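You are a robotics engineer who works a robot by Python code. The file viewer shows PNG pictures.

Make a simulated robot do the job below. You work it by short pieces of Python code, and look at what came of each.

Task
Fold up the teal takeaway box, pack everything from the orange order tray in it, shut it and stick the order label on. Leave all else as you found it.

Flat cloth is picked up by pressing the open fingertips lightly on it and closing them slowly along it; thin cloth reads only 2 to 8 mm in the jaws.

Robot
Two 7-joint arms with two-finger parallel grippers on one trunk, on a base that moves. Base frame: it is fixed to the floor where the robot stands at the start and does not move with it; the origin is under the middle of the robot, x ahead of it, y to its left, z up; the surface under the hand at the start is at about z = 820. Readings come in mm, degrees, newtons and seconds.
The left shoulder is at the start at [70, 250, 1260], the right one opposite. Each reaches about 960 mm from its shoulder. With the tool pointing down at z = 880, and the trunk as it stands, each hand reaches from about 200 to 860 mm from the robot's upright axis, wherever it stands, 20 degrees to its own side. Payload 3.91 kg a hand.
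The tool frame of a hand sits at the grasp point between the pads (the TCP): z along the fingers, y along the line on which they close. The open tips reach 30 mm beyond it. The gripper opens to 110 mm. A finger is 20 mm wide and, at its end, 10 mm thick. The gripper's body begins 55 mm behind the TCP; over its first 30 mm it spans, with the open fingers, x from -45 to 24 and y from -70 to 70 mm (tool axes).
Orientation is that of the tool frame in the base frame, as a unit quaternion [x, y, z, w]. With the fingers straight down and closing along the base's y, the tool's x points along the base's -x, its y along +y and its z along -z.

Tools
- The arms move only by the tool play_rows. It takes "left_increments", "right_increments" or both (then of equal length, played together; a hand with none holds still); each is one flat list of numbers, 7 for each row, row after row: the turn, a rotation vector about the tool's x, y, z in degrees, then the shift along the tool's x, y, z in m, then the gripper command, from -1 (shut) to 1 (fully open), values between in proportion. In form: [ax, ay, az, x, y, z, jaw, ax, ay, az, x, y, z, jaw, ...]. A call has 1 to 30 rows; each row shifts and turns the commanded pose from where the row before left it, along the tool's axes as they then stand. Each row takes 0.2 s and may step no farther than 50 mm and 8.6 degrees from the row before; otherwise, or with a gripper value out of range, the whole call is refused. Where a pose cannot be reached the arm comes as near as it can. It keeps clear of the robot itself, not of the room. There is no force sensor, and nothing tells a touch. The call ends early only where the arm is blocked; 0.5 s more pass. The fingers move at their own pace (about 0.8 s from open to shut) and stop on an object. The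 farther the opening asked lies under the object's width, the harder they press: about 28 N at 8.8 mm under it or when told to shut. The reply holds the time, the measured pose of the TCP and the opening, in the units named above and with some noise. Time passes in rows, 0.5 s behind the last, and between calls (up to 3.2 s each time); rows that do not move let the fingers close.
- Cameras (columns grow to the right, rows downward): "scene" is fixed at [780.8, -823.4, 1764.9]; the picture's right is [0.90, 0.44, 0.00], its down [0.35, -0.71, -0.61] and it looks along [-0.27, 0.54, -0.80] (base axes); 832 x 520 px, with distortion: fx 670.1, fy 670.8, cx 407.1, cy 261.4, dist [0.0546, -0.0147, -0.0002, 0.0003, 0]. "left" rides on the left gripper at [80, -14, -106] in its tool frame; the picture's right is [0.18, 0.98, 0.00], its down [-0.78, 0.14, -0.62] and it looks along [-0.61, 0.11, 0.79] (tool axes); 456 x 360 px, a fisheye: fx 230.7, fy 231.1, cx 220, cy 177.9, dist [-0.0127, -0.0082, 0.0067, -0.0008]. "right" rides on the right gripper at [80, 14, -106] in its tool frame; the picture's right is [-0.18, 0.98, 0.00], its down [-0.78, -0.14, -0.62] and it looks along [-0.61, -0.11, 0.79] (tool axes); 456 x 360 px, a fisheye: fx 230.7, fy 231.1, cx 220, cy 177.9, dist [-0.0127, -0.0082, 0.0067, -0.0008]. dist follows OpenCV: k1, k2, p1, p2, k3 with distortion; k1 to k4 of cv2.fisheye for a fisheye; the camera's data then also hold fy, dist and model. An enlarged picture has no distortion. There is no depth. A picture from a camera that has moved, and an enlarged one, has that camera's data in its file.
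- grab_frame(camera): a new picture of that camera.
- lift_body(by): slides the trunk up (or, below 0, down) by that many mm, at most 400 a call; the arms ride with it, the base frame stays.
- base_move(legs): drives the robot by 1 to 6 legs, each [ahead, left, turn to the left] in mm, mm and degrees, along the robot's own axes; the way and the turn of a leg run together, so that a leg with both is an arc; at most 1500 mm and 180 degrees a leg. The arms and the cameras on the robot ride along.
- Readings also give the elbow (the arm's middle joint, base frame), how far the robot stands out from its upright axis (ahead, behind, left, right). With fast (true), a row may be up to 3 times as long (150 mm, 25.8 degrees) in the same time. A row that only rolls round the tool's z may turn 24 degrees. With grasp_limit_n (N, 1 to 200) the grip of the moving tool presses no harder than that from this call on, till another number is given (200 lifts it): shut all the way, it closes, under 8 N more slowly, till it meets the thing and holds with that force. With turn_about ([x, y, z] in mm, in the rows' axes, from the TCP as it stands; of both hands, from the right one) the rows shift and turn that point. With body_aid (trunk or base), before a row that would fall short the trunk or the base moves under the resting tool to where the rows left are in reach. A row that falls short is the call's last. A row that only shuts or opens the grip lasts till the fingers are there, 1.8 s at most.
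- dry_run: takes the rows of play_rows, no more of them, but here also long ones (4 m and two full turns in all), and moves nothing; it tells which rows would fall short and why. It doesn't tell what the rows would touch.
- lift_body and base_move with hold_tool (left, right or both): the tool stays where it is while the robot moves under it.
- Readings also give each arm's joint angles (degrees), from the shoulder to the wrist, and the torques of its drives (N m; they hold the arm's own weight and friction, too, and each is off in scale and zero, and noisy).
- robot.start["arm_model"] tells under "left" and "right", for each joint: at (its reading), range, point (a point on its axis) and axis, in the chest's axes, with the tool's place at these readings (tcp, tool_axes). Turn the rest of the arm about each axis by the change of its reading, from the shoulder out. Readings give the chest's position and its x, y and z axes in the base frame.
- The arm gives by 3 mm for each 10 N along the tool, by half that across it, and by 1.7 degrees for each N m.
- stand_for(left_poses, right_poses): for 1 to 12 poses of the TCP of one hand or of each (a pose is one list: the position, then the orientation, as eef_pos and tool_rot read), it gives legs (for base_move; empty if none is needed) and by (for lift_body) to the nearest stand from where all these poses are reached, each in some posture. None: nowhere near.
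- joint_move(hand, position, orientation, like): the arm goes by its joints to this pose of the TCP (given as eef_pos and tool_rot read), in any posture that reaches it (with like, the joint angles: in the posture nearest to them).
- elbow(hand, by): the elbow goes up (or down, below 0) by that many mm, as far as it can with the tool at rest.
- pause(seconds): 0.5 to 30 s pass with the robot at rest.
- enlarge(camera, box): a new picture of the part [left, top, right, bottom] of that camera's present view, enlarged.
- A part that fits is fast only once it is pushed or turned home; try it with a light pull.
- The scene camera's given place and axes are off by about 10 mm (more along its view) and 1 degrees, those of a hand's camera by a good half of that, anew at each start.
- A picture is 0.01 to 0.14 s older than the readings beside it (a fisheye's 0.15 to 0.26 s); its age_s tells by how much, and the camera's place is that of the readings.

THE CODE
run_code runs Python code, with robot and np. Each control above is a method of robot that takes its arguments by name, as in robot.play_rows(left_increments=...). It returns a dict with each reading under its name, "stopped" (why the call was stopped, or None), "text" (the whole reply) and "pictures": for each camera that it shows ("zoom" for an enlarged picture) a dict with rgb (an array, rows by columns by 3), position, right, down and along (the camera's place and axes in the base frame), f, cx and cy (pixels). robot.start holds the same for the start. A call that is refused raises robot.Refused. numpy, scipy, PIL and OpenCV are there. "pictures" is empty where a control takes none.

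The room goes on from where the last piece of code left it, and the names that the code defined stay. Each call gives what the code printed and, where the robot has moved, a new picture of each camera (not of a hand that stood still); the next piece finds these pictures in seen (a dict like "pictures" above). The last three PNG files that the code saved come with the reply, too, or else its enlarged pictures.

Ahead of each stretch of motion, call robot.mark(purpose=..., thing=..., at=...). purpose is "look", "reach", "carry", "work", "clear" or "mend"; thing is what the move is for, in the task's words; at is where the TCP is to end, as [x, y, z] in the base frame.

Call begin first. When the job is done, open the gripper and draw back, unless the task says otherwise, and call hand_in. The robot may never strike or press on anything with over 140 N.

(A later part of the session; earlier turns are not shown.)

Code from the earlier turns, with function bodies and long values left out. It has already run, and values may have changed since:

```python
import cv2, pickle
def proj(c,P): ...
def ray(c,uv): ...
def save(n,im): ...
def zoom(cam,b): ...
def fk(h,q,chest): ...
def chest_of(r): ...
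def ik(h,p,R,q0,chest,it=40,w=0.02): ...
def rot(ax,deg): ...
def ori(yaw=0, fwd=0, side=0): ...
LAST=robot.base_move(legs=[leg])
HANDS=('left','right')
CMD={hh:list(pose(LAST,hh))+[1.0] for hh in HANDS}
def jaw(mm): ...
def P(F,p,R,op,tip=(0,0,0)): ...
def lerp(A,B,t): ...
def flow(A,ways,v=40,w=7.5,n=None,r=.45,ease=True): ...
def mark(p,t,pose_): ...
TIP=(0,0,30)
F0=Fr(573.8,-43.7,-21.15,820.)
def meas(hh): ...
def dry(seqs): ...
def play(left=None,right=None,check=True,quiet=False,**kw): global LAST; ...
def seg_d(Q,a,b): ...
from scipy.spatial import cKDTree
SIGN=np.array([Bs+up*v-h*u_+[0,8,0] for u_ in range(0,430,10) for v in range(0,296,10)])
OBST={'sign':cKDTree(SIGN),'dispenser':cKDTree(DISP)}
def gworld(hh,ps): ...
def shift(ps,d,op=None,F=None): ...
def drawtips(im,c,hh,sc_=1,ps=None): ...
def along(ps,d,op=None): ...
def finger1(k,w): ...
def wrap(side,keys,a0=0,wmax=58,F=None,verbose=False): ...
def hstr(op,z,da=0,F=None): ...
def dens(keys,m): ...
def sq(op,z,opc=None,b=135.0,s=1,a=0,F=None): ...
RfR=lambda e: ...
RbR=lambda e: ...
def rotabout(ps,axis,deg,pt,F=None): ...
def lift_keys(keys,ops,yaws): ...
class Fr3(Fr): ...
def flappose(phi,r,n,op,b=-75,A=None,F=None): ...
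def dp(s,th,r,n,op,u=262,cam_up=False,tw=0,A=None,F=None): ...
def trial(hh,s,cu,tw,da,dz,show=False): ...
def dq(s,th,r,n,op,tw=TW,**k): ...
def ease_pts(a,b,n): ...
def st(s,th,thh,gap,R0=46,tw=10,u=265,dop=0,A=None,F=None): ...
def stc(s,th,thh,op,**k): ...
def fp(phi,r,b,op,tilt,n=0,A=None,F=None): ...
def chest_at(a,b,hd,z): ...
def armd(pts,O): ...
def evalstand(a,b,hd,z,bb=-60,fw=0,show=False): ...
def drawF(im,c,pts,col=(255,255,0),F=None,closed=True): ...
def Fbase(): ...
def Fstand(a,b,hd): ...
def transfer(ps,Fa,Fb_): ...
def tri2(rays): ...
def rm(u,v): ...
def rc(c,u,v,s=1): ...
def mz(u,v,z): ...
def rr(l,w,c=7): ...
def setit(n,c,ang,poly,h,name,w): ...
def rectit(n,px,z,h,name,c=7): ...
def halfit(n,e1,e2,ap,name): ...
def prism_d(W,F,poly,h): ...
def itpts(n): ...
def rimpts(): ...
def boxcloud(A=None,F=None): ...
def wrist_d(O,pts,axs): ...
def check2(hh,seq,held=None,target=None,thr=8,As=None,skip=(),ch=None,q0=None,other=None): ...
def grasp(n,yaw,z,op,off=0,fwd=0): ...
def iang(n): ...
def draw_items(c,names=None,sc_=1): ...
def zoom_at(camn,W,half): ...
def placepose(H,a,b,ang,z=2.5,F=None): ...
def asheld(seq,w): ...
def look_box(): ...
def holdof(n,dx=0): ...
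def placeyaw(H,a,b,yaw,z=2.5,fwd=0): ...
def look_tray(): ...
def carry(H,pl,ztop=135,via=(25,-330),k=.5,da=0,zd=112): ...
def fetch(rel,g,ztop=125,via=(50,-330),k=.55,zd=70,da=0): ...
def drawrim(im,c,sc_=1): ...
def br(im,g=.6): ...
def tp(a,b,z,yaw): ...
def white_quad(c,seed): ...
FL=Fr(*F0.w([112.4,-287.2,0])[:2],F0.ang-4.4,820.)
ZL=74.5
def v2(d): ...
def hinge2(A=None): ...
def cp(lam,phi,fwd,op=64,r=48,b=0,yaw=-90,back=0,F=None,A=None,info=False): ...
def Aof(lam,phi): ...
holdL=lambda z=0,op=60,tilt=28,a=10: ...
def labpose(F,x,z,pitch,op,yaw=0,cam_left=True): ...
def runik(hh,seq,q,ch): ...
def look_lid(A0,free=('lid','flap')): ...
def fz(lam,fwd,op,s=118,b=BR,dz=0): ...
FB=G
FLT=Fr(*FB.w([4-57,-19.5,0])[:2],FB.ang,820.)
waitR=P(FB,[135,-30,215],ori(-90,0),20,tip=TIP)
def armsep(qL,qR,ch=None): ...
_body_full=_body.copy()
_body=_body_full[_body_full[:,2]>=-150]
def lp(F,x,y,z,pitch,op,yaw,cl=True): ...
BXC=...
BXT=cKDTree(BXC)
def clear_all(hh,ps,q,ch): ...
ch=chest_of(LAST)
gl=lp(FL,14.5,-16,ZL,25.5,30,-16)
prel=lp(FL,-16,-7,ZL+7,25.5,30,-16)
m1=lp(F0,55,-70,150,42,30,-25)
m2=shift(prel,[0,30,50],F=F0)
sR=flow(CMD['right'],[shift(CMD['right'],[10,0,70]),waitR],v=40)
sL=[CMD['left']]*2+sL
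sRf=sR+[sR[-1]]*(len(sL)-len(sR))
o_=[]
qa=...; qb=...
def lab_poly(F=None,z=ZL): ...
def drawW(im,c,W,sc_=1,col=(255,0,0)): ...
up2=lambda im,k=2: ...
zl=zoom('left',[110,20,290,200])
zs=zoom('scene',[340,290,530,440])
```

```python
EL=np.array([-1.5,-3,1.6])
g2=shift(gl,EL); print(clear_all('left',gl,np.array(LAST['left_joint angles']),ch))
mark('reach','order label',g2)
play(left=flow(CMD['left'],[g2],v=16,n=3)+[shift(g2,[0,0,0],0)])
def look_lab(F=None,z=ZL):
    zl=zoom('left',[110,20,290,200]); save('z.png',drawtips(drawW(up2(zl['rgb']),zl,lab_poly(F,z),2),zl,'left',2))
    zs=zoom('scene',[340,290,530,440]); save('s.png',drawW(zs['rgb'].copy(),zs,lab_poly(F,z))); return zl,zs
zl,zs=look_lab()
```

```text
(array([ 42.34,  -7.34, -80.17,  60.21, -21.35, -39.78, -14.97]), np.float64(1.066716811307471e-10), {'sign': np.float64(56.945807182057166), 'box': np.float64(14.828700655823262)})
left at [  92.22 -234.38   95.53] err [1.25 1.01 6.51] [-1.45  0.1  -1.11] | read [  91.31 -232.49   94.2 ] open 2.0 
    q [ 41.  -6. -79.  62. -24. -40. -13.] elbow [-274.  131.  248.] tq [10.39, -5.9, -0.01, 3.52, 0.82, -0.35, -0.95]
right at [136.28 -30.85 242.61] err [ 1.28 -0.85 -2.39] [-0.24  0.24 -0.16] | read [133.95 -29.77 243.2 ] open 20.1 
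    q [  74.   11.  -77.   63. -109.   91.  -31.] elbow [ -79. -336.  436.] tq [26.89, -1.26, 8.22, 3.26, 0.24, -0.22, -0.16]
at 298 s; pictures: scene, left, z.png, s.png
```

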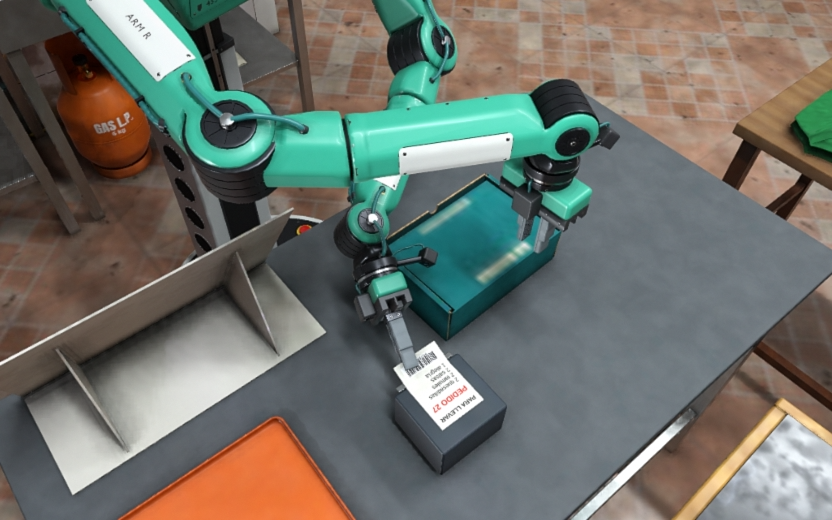

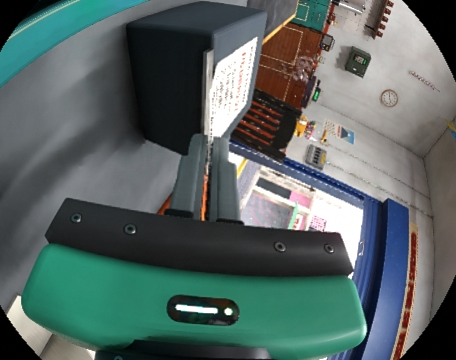

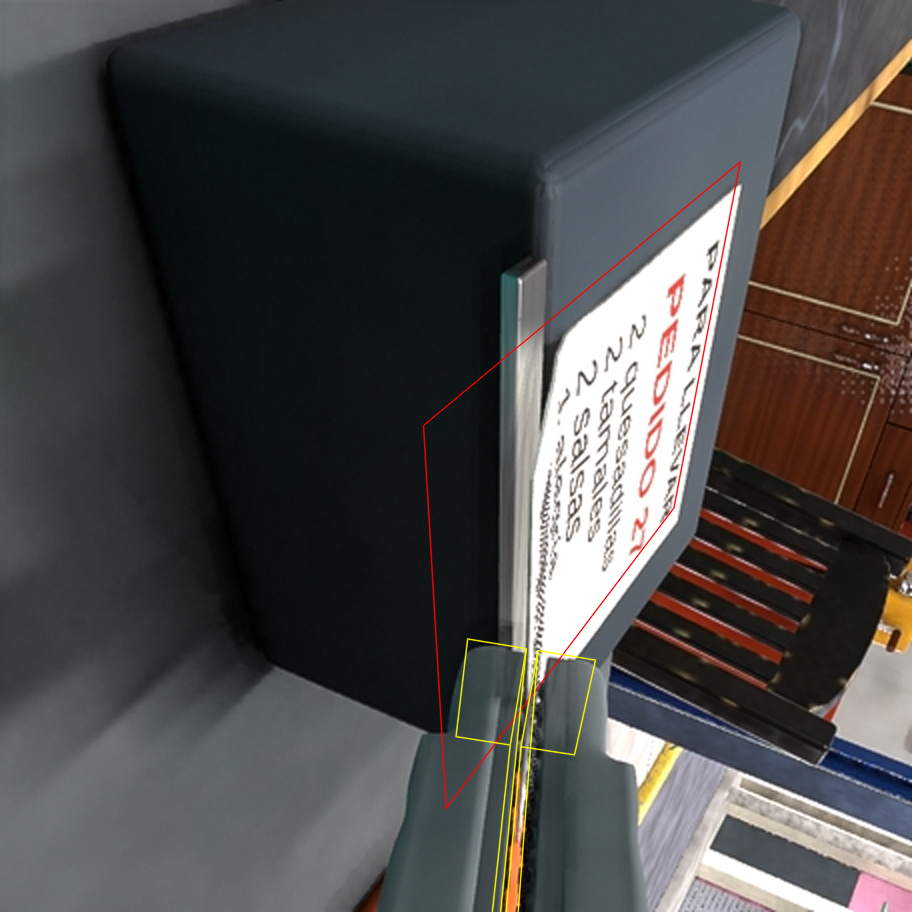

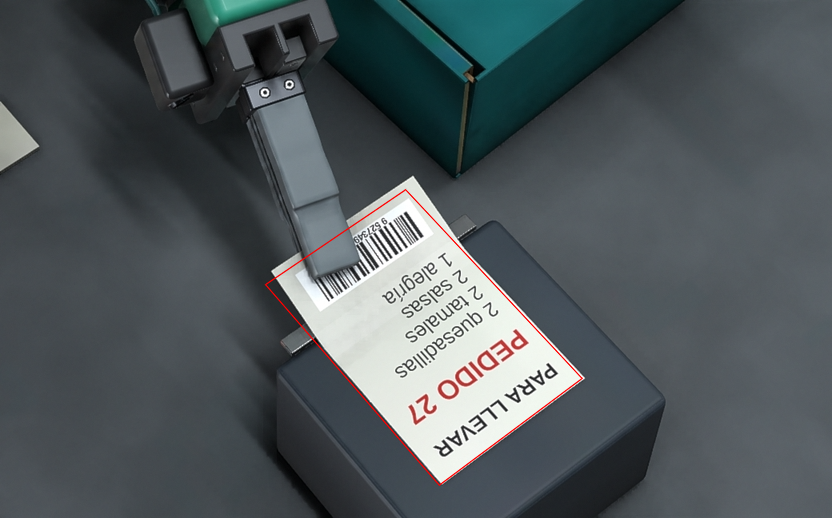

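```python
fwdL=FL.R[:,0]
def upL(dz,dx=0,ps=None): 
    ps=ps or g2; return [ps[0]+np.array([0,0,dz])+fwdL*dx,ps[1],-1.]
s=[upL(7,0),upL(14,.5),upL(22,1.5),upL(30,3),upL(35,4)]
mark('work','order label',s[-1])
play(left=s)
zl,zs=look_lab()
```

```text
left at [  95.45 -234.22  126.52] err [0.48 1.44 2.5 ] [-0.02  0.07 -0.17] | read [  95.11 -234.2   124.3 ] open 0.5 
    q [ 44.  -6. -79.  67. -17. -44. -19.] elbow [-259.  135.  263.] tq [19.35, -8.93, 5.2, 7.16, -0.57, -0.39, -0.36]
right at [135.78 -30.04 243.21] err [ 0.78 -0.04 -1.79] [-0.11  0.33 -0.17] | read [135.72 -29.07 243.  ] open 20.1 
    q [  74.   11.  -77.   63. -109.   91.  -31.] elbow [ -79. -336.  436.] tq [26.52, -0.34, 8.21, 3.46, 0.22, -0.19, -0.14]
at 299 s; pictures: scene, left, z.png, s.png
```

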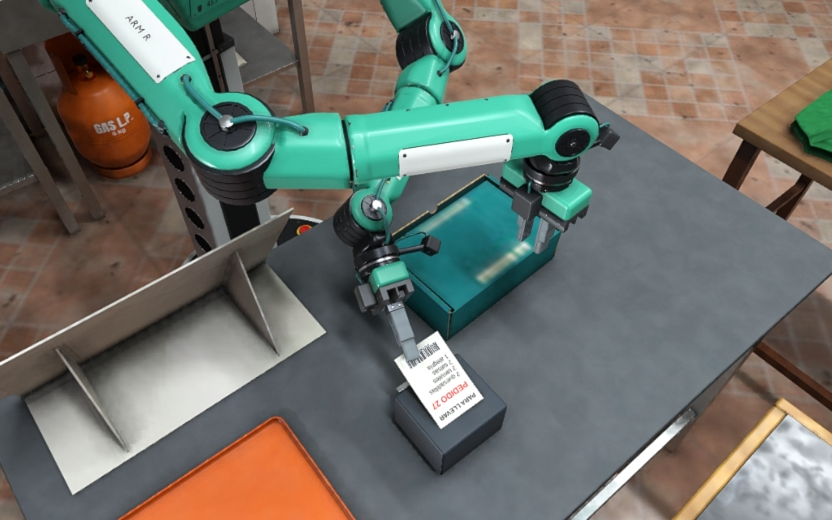

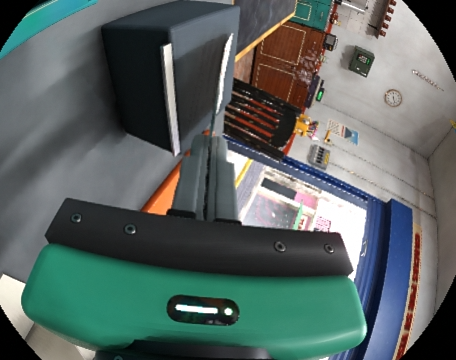

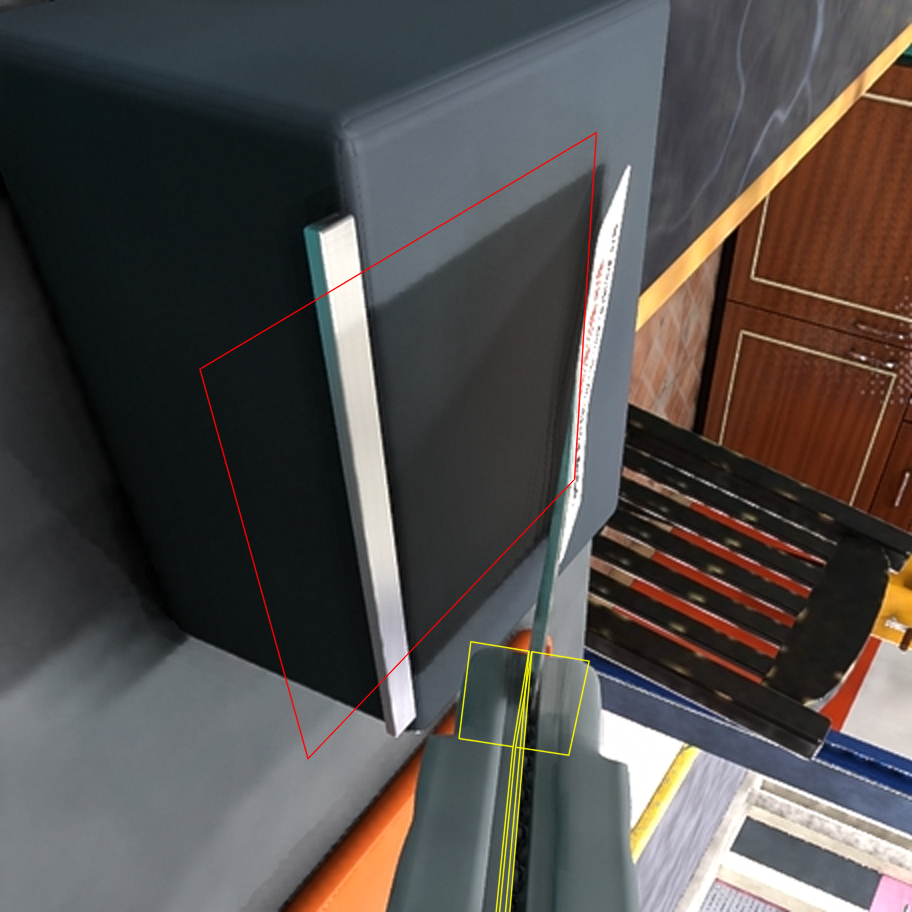

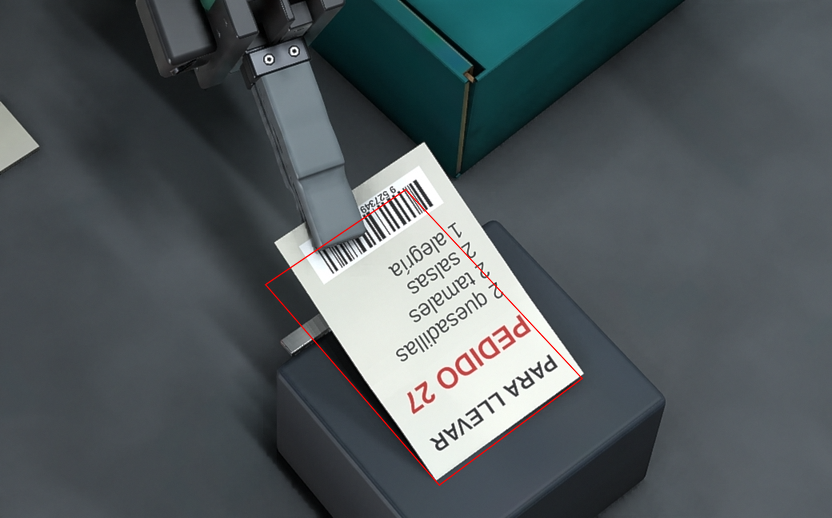

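```python
p,R=meas('left')
def on_plane(c,uv,p,n):
    d=ray(c,uv); return c['position']+d*((p-c['position'])@n)/(d@n)
nl=on_plane(zs,(424.5,143),p,R[:,1]); nr=on_plane(zs,(274.5,242),p,R[:,1])
tl,tr_=R.T@(nl-p),R.T@(nr-p); print(tl,tr_,np.linalg.norm(tl-tr_))
print('far left',FL.l(tri2([rc(zs,582,375),rc(zl,630,165,2)])[0]))
# label frame in the tool: origin mid near edge, x along its length, y to its left, z up
ey=(tl-tr_)/np.linalg.norm(tl-tr_); ez=np.array([0,1.,0]); ex=np.cross(ey,ez); LT=((tl+tr_)/2,np.c_[ex,ey,ez]); print(LT)
def labcorners(ps): return (LT[0]+np.array([[0,38,0],[0,-38,0],[113.5,-38,0],[113.5,38,0]])@LT[1].T)@ps[1].T+ps[0]
print(FL.l(labcorners([p,R])))
def labplace(pitch,zfar,dx=0,dy=0,op=0,roll=0):
    "label sloping down by pitch, far edge at its final place and height zfar"
    RL=FLT.R@rot('y',pitch)@rot('x',roll); far=FLT.w([113.5+dx,dy,zfar]); o=far-RL@[113.5,0,0]; Rt=RL@LT[1].T
    return [o-Rt@LT[0],Rt,jaw(op)]
for pit in (8,10,12,15):
    ps=labplace(pit,83.5); W=gworld('left',ps); print(pit,FB.l(ps[0]+30*ps[1][:,2]),{k:round(BXT.query(v)[0].min(),1) for k,v in W.items()},'low',round(min(FB.l(v)[:,2].min() for v in W.values())))
    q=check2('left',[ps],thr=8,q0=[42,10,-85,100,-20,-60,-10])
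```

```text
[51.13  0.    5.  ] [-22.03   0.    23.27] 75.40720987470209
far left [114.83  34.64  82.34]
(array([14.55,  0.  , 14.14]), array([[ 0.24,  0.97,  0.  ],
       [-0.  ,  0.  ,  1.  ],
       [ 0.97, -0.24,  0.  ]]))
[[  9.74  38.07 123.21]
 [  5.54 -37.41 115.38]
 [108.63 -38.21  67.9 ]
 [112.82  37.27  75.73]]
8 [-40.14 -37.46  97.64] {'f+': np.float64(14.5), 'f-': np.float64(1.2), 'body': np.float64(29.6), 'cam': np.float64(48.9)} low 51
   left ('f-', 'F') [(0, 3.0)]
   left ('f-', 'lid') [(0, 2.8)]
   left ('f-', 'flap') [(0, 4.8)]
   left 1 rows; q end [ 29  27 -86 100 -58 -54  12] max dq 0 q7 12.0 12.0
10 [-39.59 -37.46 101.15] {'f+': np.float64(18.0), 'f-': np.float64(5.2), 'body': np.float64(30.5), 'cam': np.float64(49.7)} low 57
   left ('f-', 'lid') [(0, 7.2)]
   left 1 rows; q end [ 30  28 -86 102 -54 -54   9] max dq 0 q7 9.0 9.0
12 [-38.91 -37.46 104.63] {'f+': np.float64(21.5), 'f-': np.float64(9.6), 'body': np.float64(31.7), 'cam': np.float64(50.7)} low 64
   left 1 rows; q end [ 31  28 -86 103 -50 -54   7] max dq 0 q7 7.0 7.0
15 [-37.67 -37.46 109.8 ] {'f+': np.float64(26.7), 'f-': np.float64(15.5), 'body': np.float64(33.6), 'cam': np.float64(53.1)} low 74
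   left 1 rows; q end [ 32  28 -86 105 -44 -55   4] max dq 0 q7 4.0 4.0
at 299 s; pictures: none, as the robot has not moved
```

```python
hov=labplace(11,99)
u1=upL(65,4); m=lerp(u1,hov,.55); m[0]=m[0]+[0,0,22]; m=shift(m,[12,0,0])
sL=flow(CMD['left'],[u1,m,hov],v=30,w=5)
hovR=P(FB,[46,-19.5,135],ori(-90,0),8,tip=TIP)
sR=flow(CMD['right'],[shift(hovR,[15,0,50]),hovR],v=30); sR=[CMD['right']]*(len(sL)-len(sR))+sR
q=check2('left',sL,other=sR,thr=15); check2('right',sR,other=sL,thr=15)
qa=np.array(LAST['left_joint angles']); qb=np.array(LAST['right_joint angles']); o_=[]
for a_,b_ in zip(sL,sR):
    qa=ik('left',a_[0],a_[1],qa,ch,w=.004)[0]; qb=ik('right',b_[0],b_[1],qb,ch,w=.004)[0]; c_=clear_all('left',a_,qa,ch)[2]; o_.append((round(armsep(qa,qb)),round(c_['sign']),round(c_['box']),round(FB.l(labcorners(a_))[:,2].min()),round(FB.l(labcorners(a_))[:,1].max())))
print(o_); print(dry({'left':sL,'right':sR}))
```

```text
left ('body', 'F') [(8, 13.0), (9, 15.0)]
   left 12 rows; q end [ 23  27 -76 105 -51 -49   0] max dq 6.0 q7 -21.0 0.0
   right 12 rows; q end [  70   15  -88   77 -108   83  -18] max dq 5.0 q7 -31.0 -18.0
[(115, 37, 55, 77, -189), (102, 35, 61, 96, -183), (118, 52, 47, 102, -160), (128, 73, 38, 107, -136), (129, 95, 37, 112, -112), (129, 113, 33, 114, -89), (123, 129, 28, 115, -66), (116, 146, 21, 113, -45), (110, 161, 12, 108, -24), (107, 178, 15, 104, -4), (109, 191, 23, 101, 11), (110, 197, 20, 99, 18)]
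True
at 299 s; pictures: scene
```

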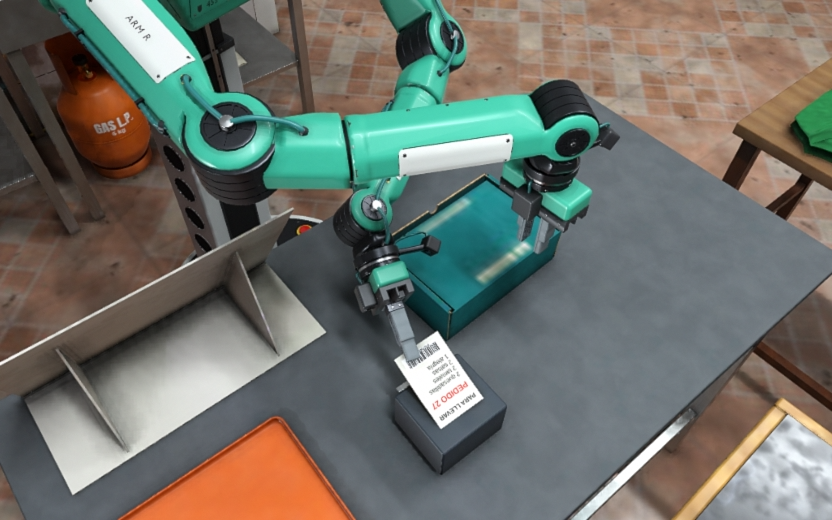

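```python
hov=labplace(11,108)
u1=upL(76,6); m=lerp(u1,hov,.6); m[0]=m[0]+[0,0,24]; m=shift(m,[6,0,0])
sL=flow(CMD['left'],[u1,m,hov],v=30,w=5)
hovR=P(FB,[46,-19.5,145],ori(-90,0),8,tip=TIP)
sR=flow(CMD['right'],[shift(hovR,[15,0,45]),hovR],v=30); sR=[CMD['right']]*(len(sL)-len(sR))+sR
q=check2('left',sL,other=sR,thr=15); check2('right',sR,other=sL,thr=15)
print([(round(clear_all('left',a_,q,ch)[2]['sign'])) for a_ in sL[:5]])
mark('carry','order label',labplace(11,83.5))
play(left=sL,right=sR)
def look_lab2():
    W=labcorners(meas('left'))
    zs=zoom('scene',[380,170,560,310]); zl=zoom('left',[110,20,290,200]); zr=zoom('right',[70,40,290,260])
    save('s.png',drawW(drawW(zs['rgb'].copy(),zs,W),zs,lab_poly(FLT,83),col=(255,255,0)))
    save('z.png',np.hstack([drawW(drawW(up2(z['rgb']),z,W,2),z,lab_poly(FLT,83),2,(255,255,0)) for z in (zl,zr)])); return zs,zl,zr
zs,zl,zr=look_lab2()
```

```text
left 13 rows; q end [ 24  27 -76 106 -50 -50  -1] max dq 6.0 q7 -22.0 -1.0
   right 13 rows; q end [  71   15  -88   78 -107   83  -17] max dq 5.0 q7 -31.0 -17.0
[37, 31, 41, 60, 79]
left at [-66.39 -27.61 132.  ] err [ 1.45  2.58 -0.95] [ 0.22  0.12 -0.25] | read [-67.43 -27.37 131.1 ] open 0.5 
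    q [ 25.  28. -78. 107. -50. -51.   0.] elbow [-414.  345.  218.] tq [10.8, 1.62, 4.03, 8.63, -0.74, -0.64, -0.36]
right at [ 45.72 -20.24 174.48] err [-0.28 -0.74 -0.52] [-0.04  0.3  -0.12] | read [ 45.12 -19.83 173.5 ] open 9.7 
    q [  66.   15.  -81.   79. -113.   88.  -19.] elbow [ -95. -368.  386.] tq [23.85, -0.66, 8.9, 4.32, 0.18, -0.22, -0.11]
at 303 s; pictures: scene, right, left, s.png, z.png
```

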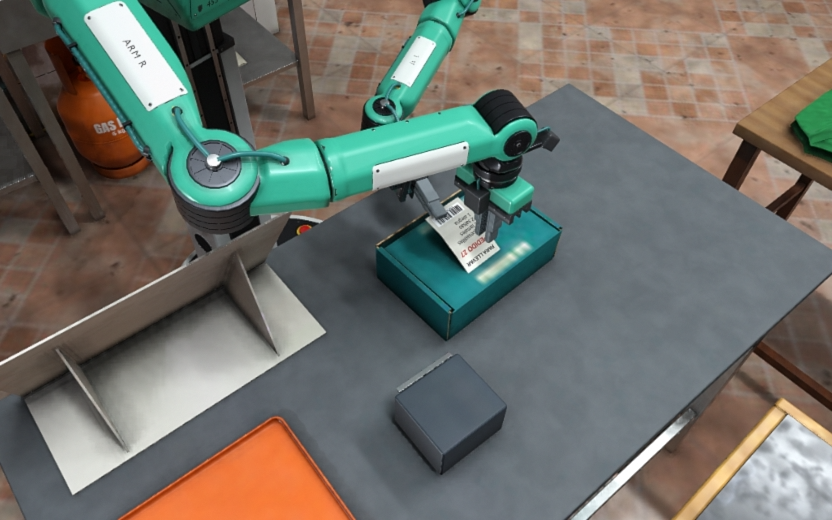

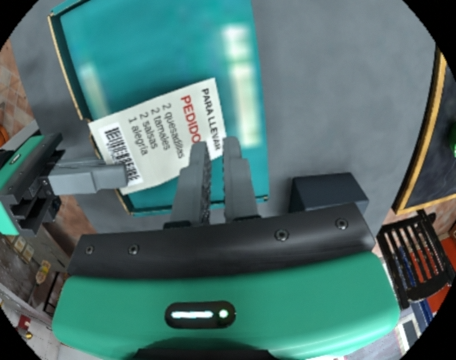

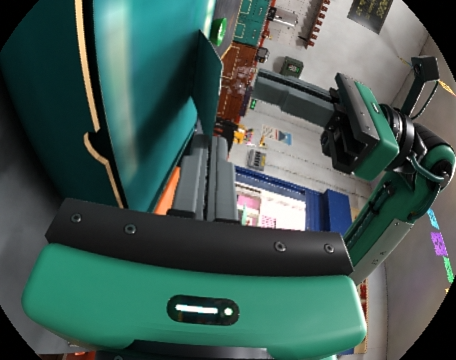

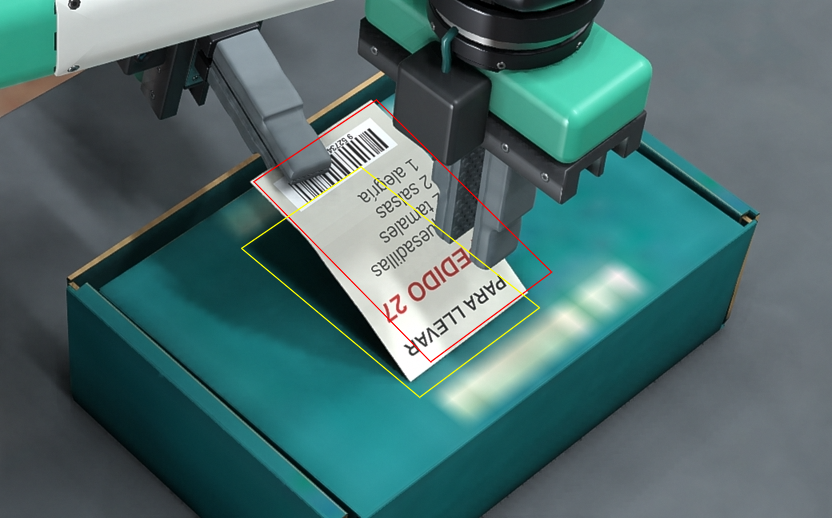

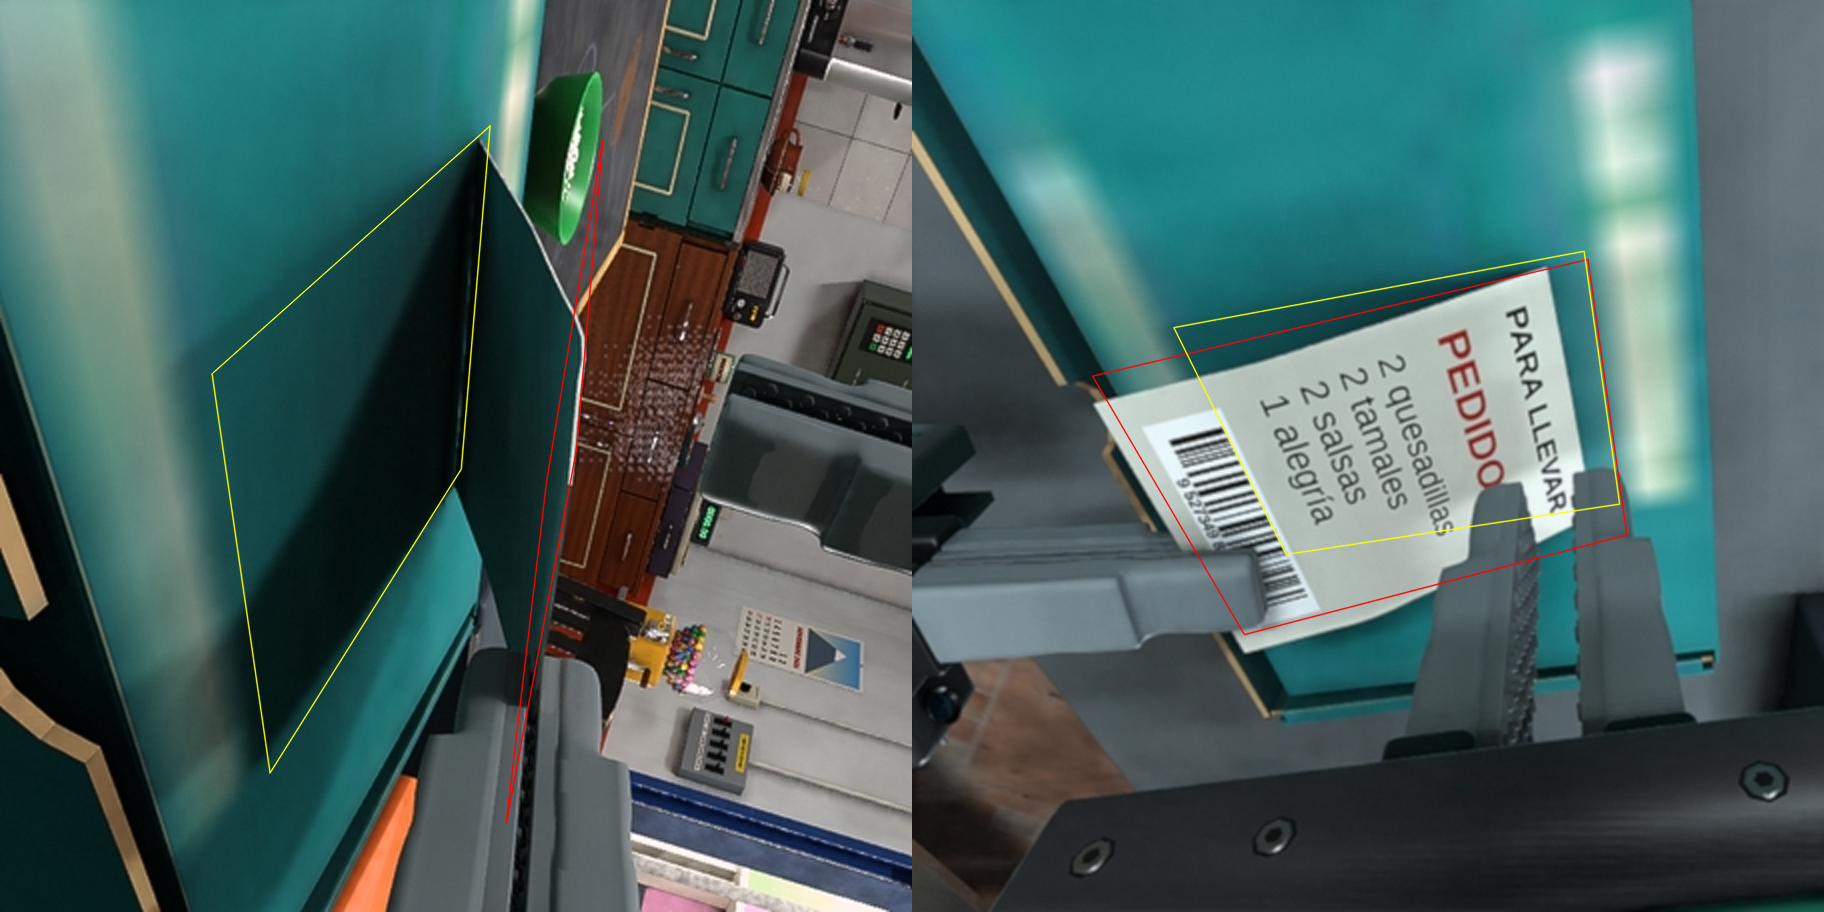

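```python
for n,rs in dict(farL=[rc(zs,527,291),rc(zl,479,139,2),rc(zr,1548-912,267,2)],farR=[rc(zs,411,381),rc(zl,456,488,2)],nearL=[rc(zs,374,101),rc(zr,1095-912,403,2)],nearR=[rc(zs,251,181),rc(zr,1248-912,652,2)],h1L=[rc(zl,585,340,2)]).items():
    if len(rs)>1: x,e=tri2(rs); print(n,FB.l(x),round(e,1))
print(FB.l(labcorners(meas('left'))))
z3=zoom('left',[185,20,235,70]); z4=zoom('scene',[455,250,485,280]); save('z.png',np.hstack([br(z3['rgb']),br(z4['rgb'])[:456]]))
```

```text
farL [51.17 18.33 84.84] 1.7
farR [ 52.35 -56.45  84.96] 1.4
nearL [-48.15  16.87 132.79] 1.1
nearR [-48.39 -58.02 132.4 ] 0.3
[[-50.12  21.23 128.  ]
 [-49.94 -54.77 128.29]
 [ 61.38 -54.58 106.12]
 [ 61.19  21.42 105.83]]
at 303 s; pictures: z.png
```

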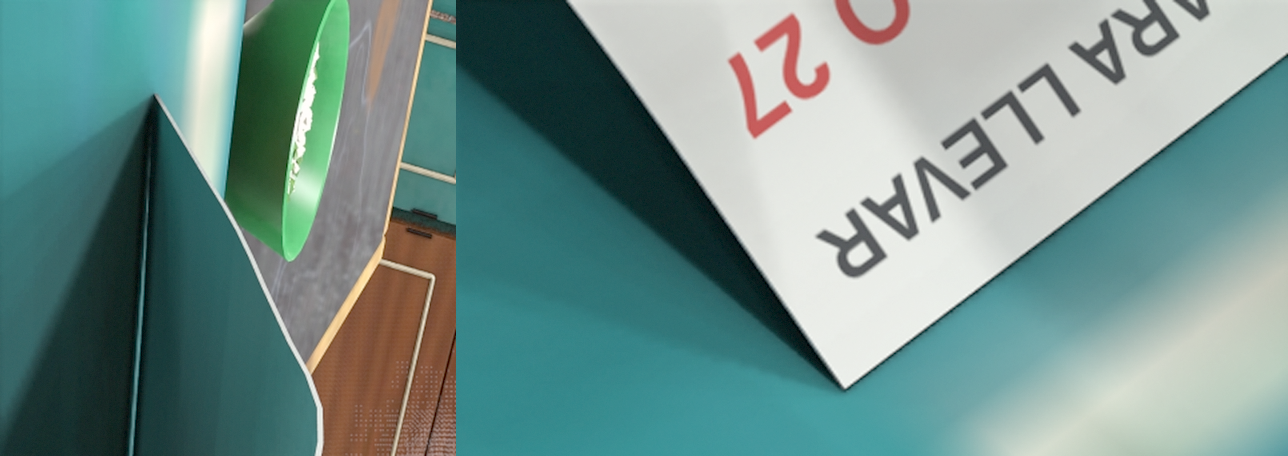

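```python
lowL=shift(CMD['left'],[-3.5,0,-23.5]); preR=P(FB,[43,-19,104],ori(-90,0),6,tip=TIP)
sL=flow(CMD['left'],[lowL],v=8,n=4); sR=flow(CMD['right'],[preR],v=12,n=4)
check2('left',sL,other=sR,thr=10)
mark('carry','order label',lowL)
play(left=sL,right=sR)
zs,zl,zr=look_lab2()
```

```text
left 4 rows; q end [ 24  27 -77 103 -53 -49   3] max dq 1.0 q7 0.0 3.0
left at [-71.14 -29.74 108.7 ] err [ 0.2   0.45 -0.74] [ 0.21  0.08 -0.22] | read [-71.46 -28.32 107.5 ] open 0.5 
    q [ 23.  28. -78. 104. -53. -50.   3.] elbow [-423.  341.  207.] tq [10.91, 1.25, 4.15, 8.17, -0.56, -0.56, -0.38]
right at [ 42.17 -20.41 133.05] err [-0.83 -1.41 -0.95] [0.01 0.25 0.  ] | read [ 41.19 -18.59 133.7 ] open 6.0 
    q [  64.   14.  -82.   76. -115.   84.  -20.] elbow [-103. -361.  369.] tq [23.95, -0.77, 8.76, 4.54, 0.22, -0.18, -0.13]
at 304 s; pictures: scene, right, left, s.png, z.png
```

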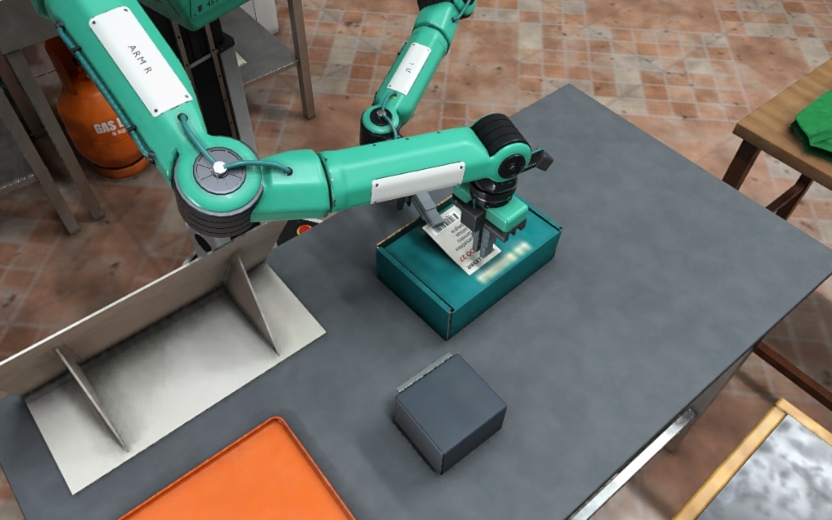

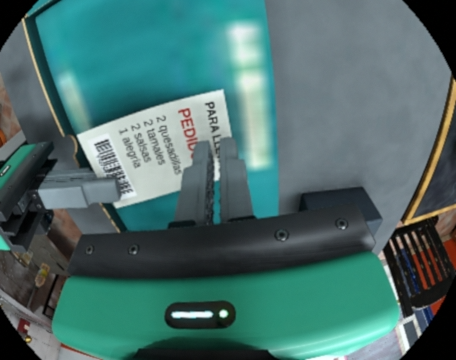

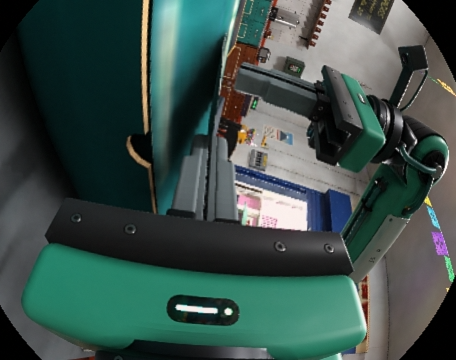

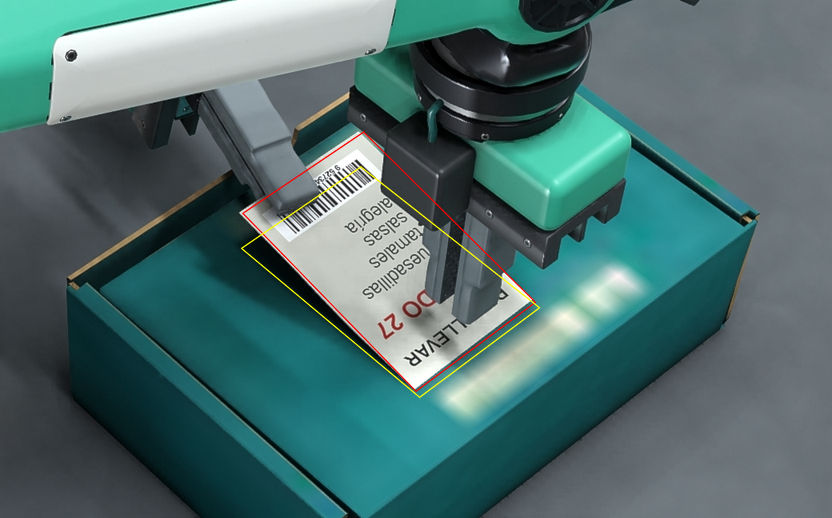

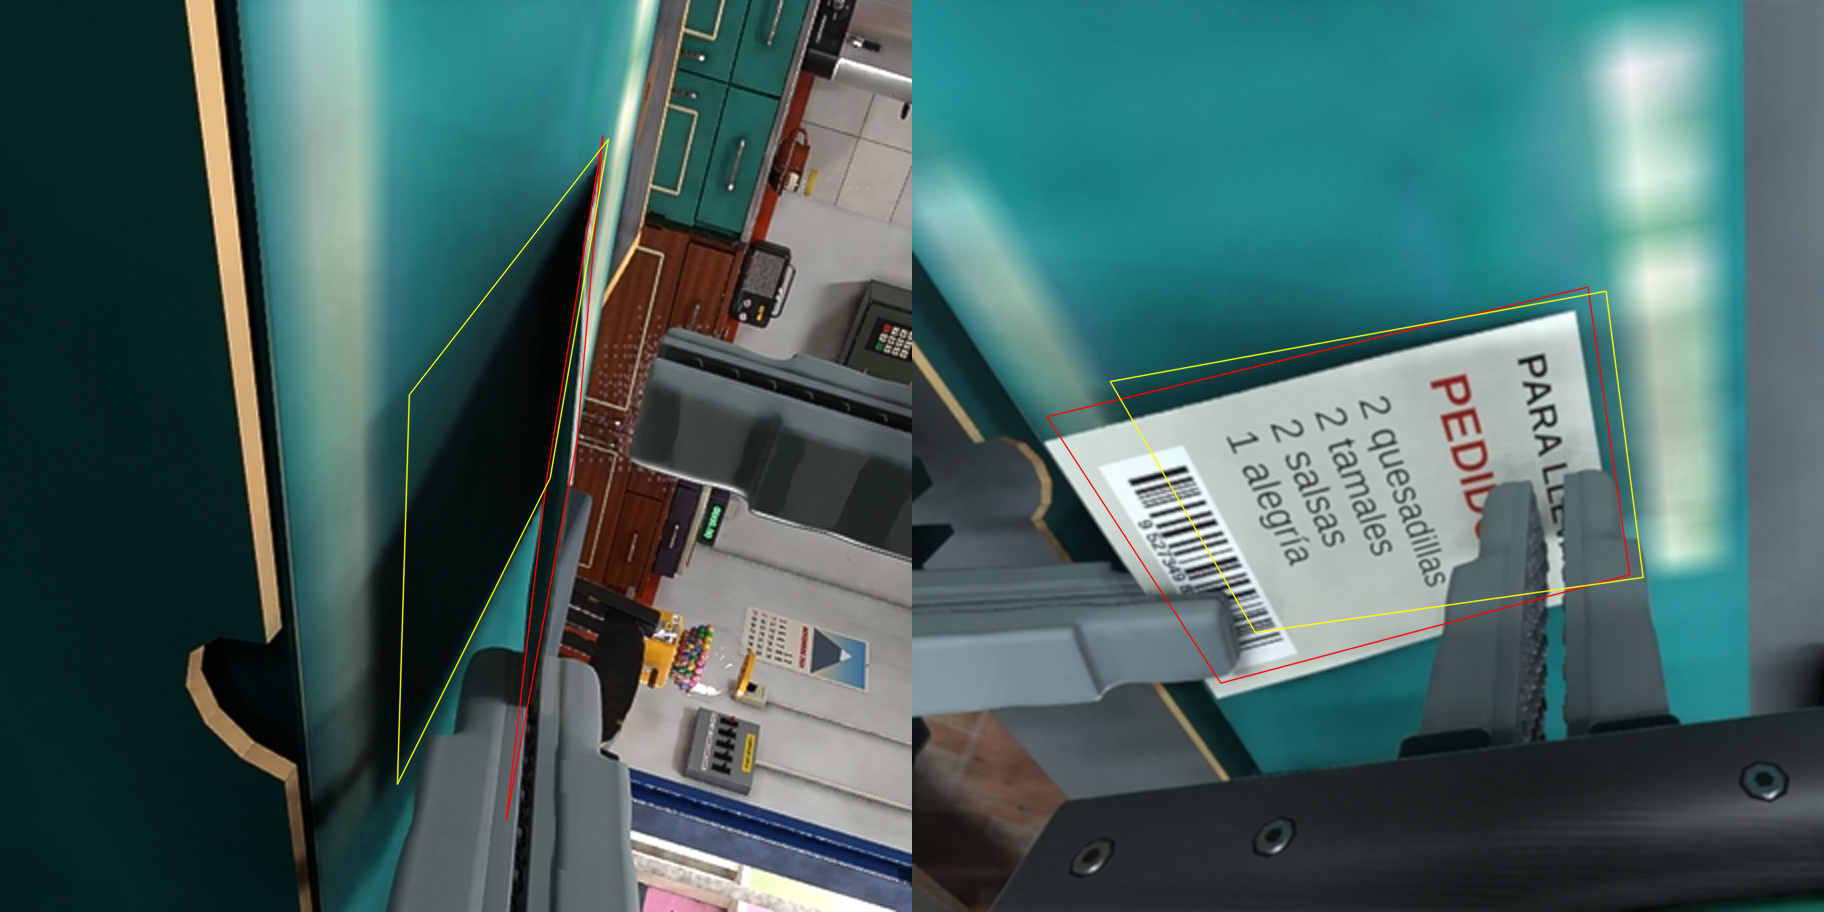

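```python
prR=P(FB,[41,-20.5,74.5],ori(-90,0),6,tip=TIP)
sR=[shift(prR,[0,0,z]) for z in (20,13,8,3,0)]+[prR]
l0=CMD['left']; sL=[l0,shift(l0,[.8,0,-.5]),shift(l0,[2,0,-1]),shift(l0,[2.5,0,-1]),shift(l0,[2.5,0,-1])]
mark('work','order label',prR)
play(left=sL,right=sR)
zs,zl,zr=look_lab2()
```

```text
left at [-69.11 -28.91 107.84] err [-0.28  1.28 -0.6 ] [ 0.13  0.11 -0.22] | read [-69.61 -28.66 106.1 ] open 0.5 
    q [ 24.  27. -77. 103. -53. -49.   4.] elbow [-423.  339.  209.] tq [9.86, 0.26, 3.6, 9.39, -0.65, -0.46, -0.39]
right at [ 41.92 -21.49 113.45] err [ 0.92 -0.99  8.95] [-0.33  0.27 -0.15] | read [ 40.74 -19.63 113.5 ] open 5.2 
    q [  62.   13.  -83.   74. -116.   82.  -20.] elbow [-105. -357.  360.] tq [14.9, 0.44, 2.52, 1.44, 0.12, -0.64, -0.11]
at 305 s; pictures: scene, right, s.png, z.png
```

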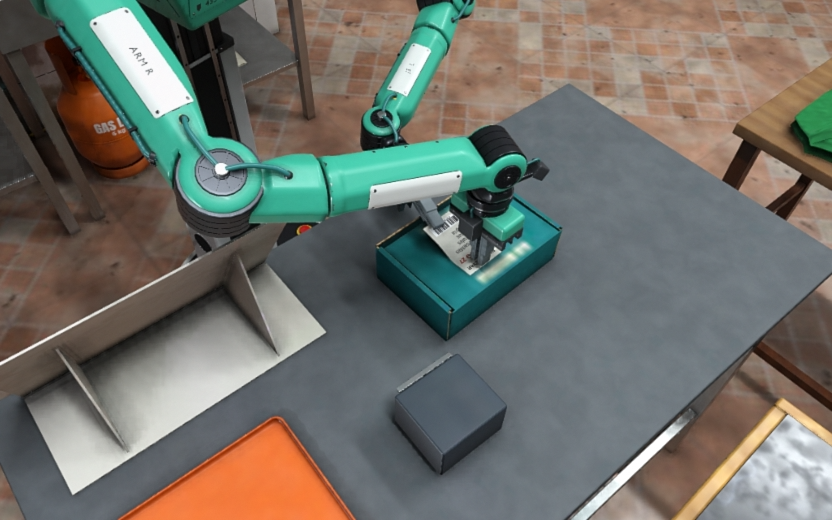

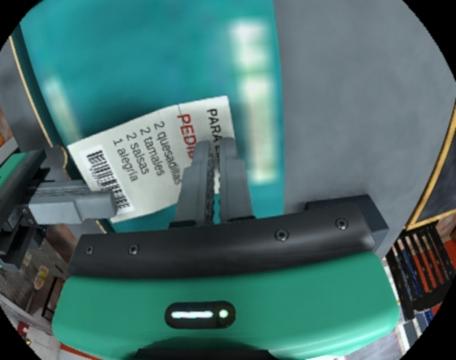

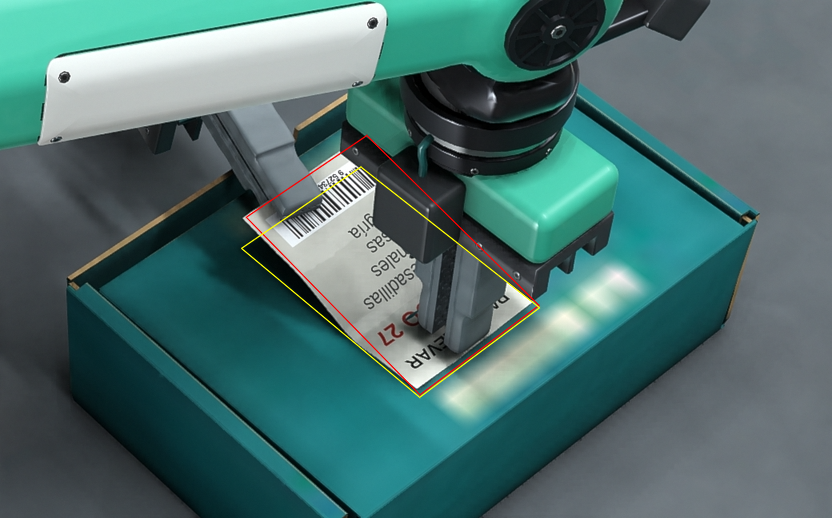

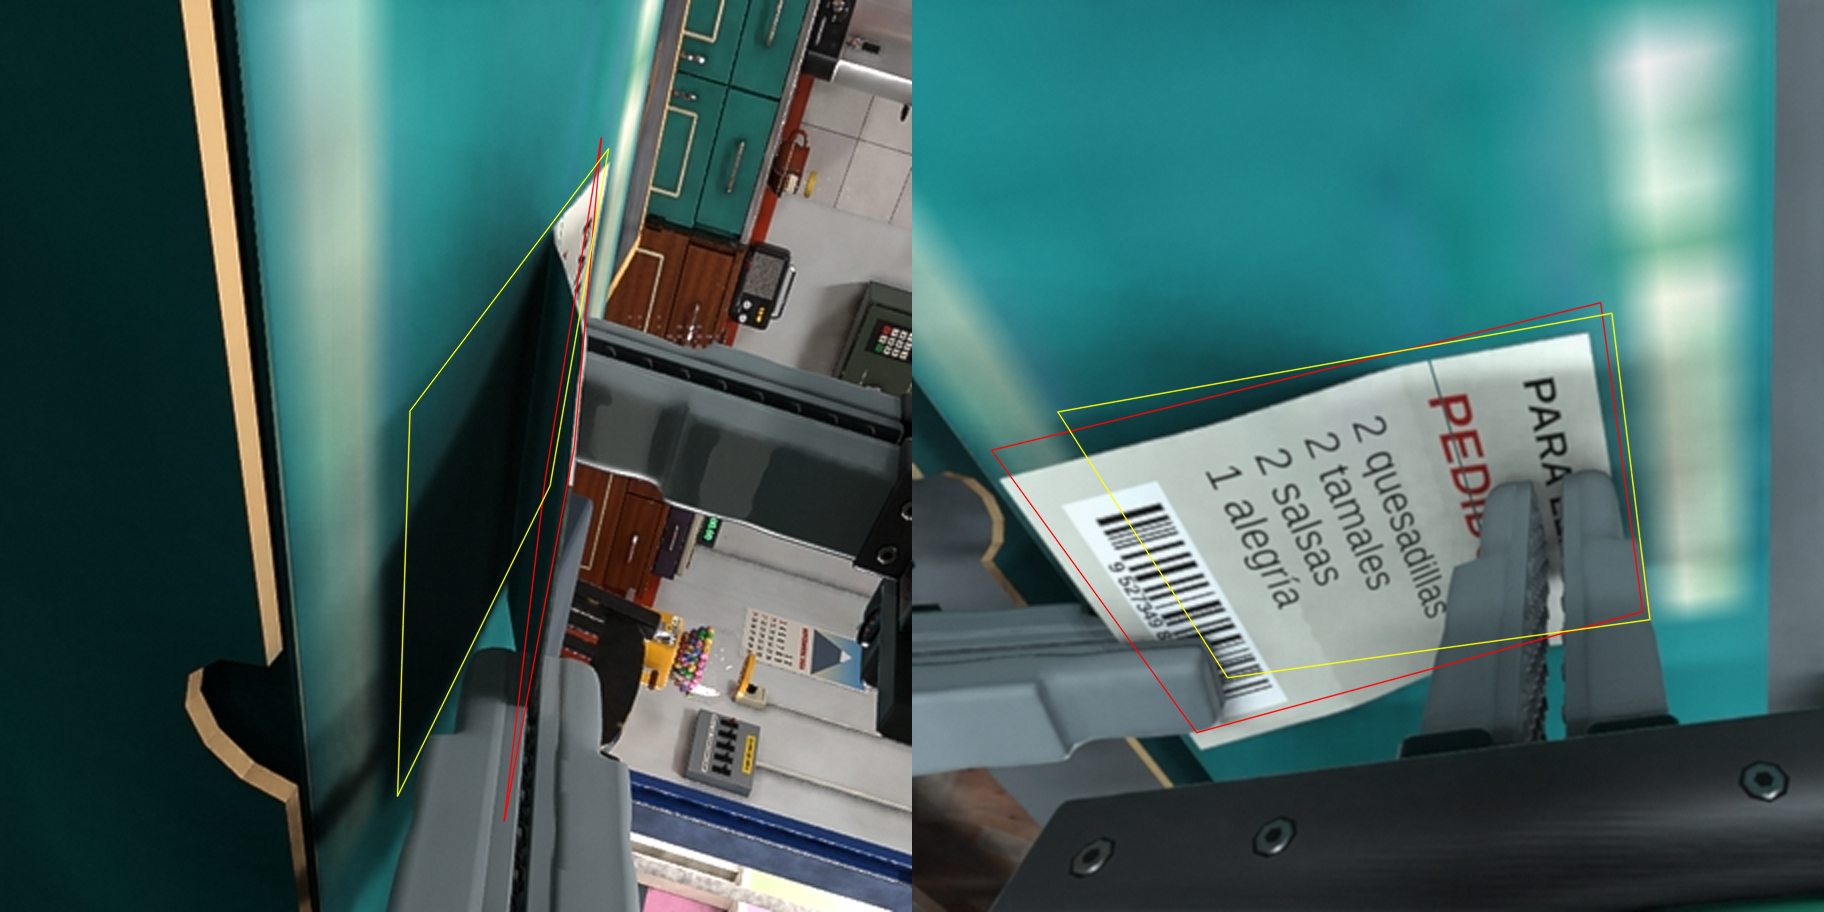

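```python
l0=CMD['left']; o1=shift(l0,[0,0,0],8); o2=along(o1,[0,0,-28]); o3=shift(along(o1,[0,0,-105],50),[0,25,25])
sL=[o1]+flow(o1,[o2,o3],v=24)
for p_ in sL:
    p_[2]=jaw(8) if FB.l(p_[0]+30*p_[1][:,2])[0]>-100 else jaw(50)
check2('left',sL,other=[CMD['right']],thr=8)
mark('clear','order label',o3)
play(left=sL)
def look_lab3():
    zs=zoom('scene',[380,170,560,310]); zr=zoom('right',[70,40,290,260]); zl=zoom_at('left',FB.w([4,-19,83]),45)
    save('s.png',drawW(zs['rgb'].copy(),zs,lab_poly(FLT,83),col=(255,255,0)))
    save('z.png',np.hstack([up2(zl['rgb']),up2(zr['rgb'])])); return zs,zl,zr
zs,zl,zr=look_lab3()
```

```text
left ('f-', 'F') [(0, 6.6), (1, 6.6), (2, 6.8)]
   left ('f-', 'lid') [(0, 5.4), (1, 6.8)]
   left ('f-', 'flap') [(0, 7.7), (1, 7.7)]
   left 9 rows; q end [ 16  40 -78 122 -56 -54   0] max dq 3.0 q7 0.0 3.0
left at [-169.13   19.42  152.28] err [-0.29 -0.82 -0.6 ] [-0.14  0.13 -0.19] | read [-169.56   20.97  150.8 ] open 49.6 
    q [ 17.  40. -80. 122. -57. -55.   2.] elbow [-486.  408.  238.] tq [6.83, 6.42, 3.3, 8.42, -0.87, -0.56, -0.26]
right at [ 42.02 -21.52 113.42] err [ 1.02 -1.02  8.92] [-0.39  0.21 -0.16] | read [ 40.83 -19.59 113.5 ] open 5.2 
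    q [  62.   13.  -82.   74. -117.   83.  -21.] elbow [-108. -356.  357.] tq [14.98, 0.38, 2.98, 1.26, 0.08, -0.74, -0.14]
at 309 s; pictures: scene, left, s.png, z.png
```

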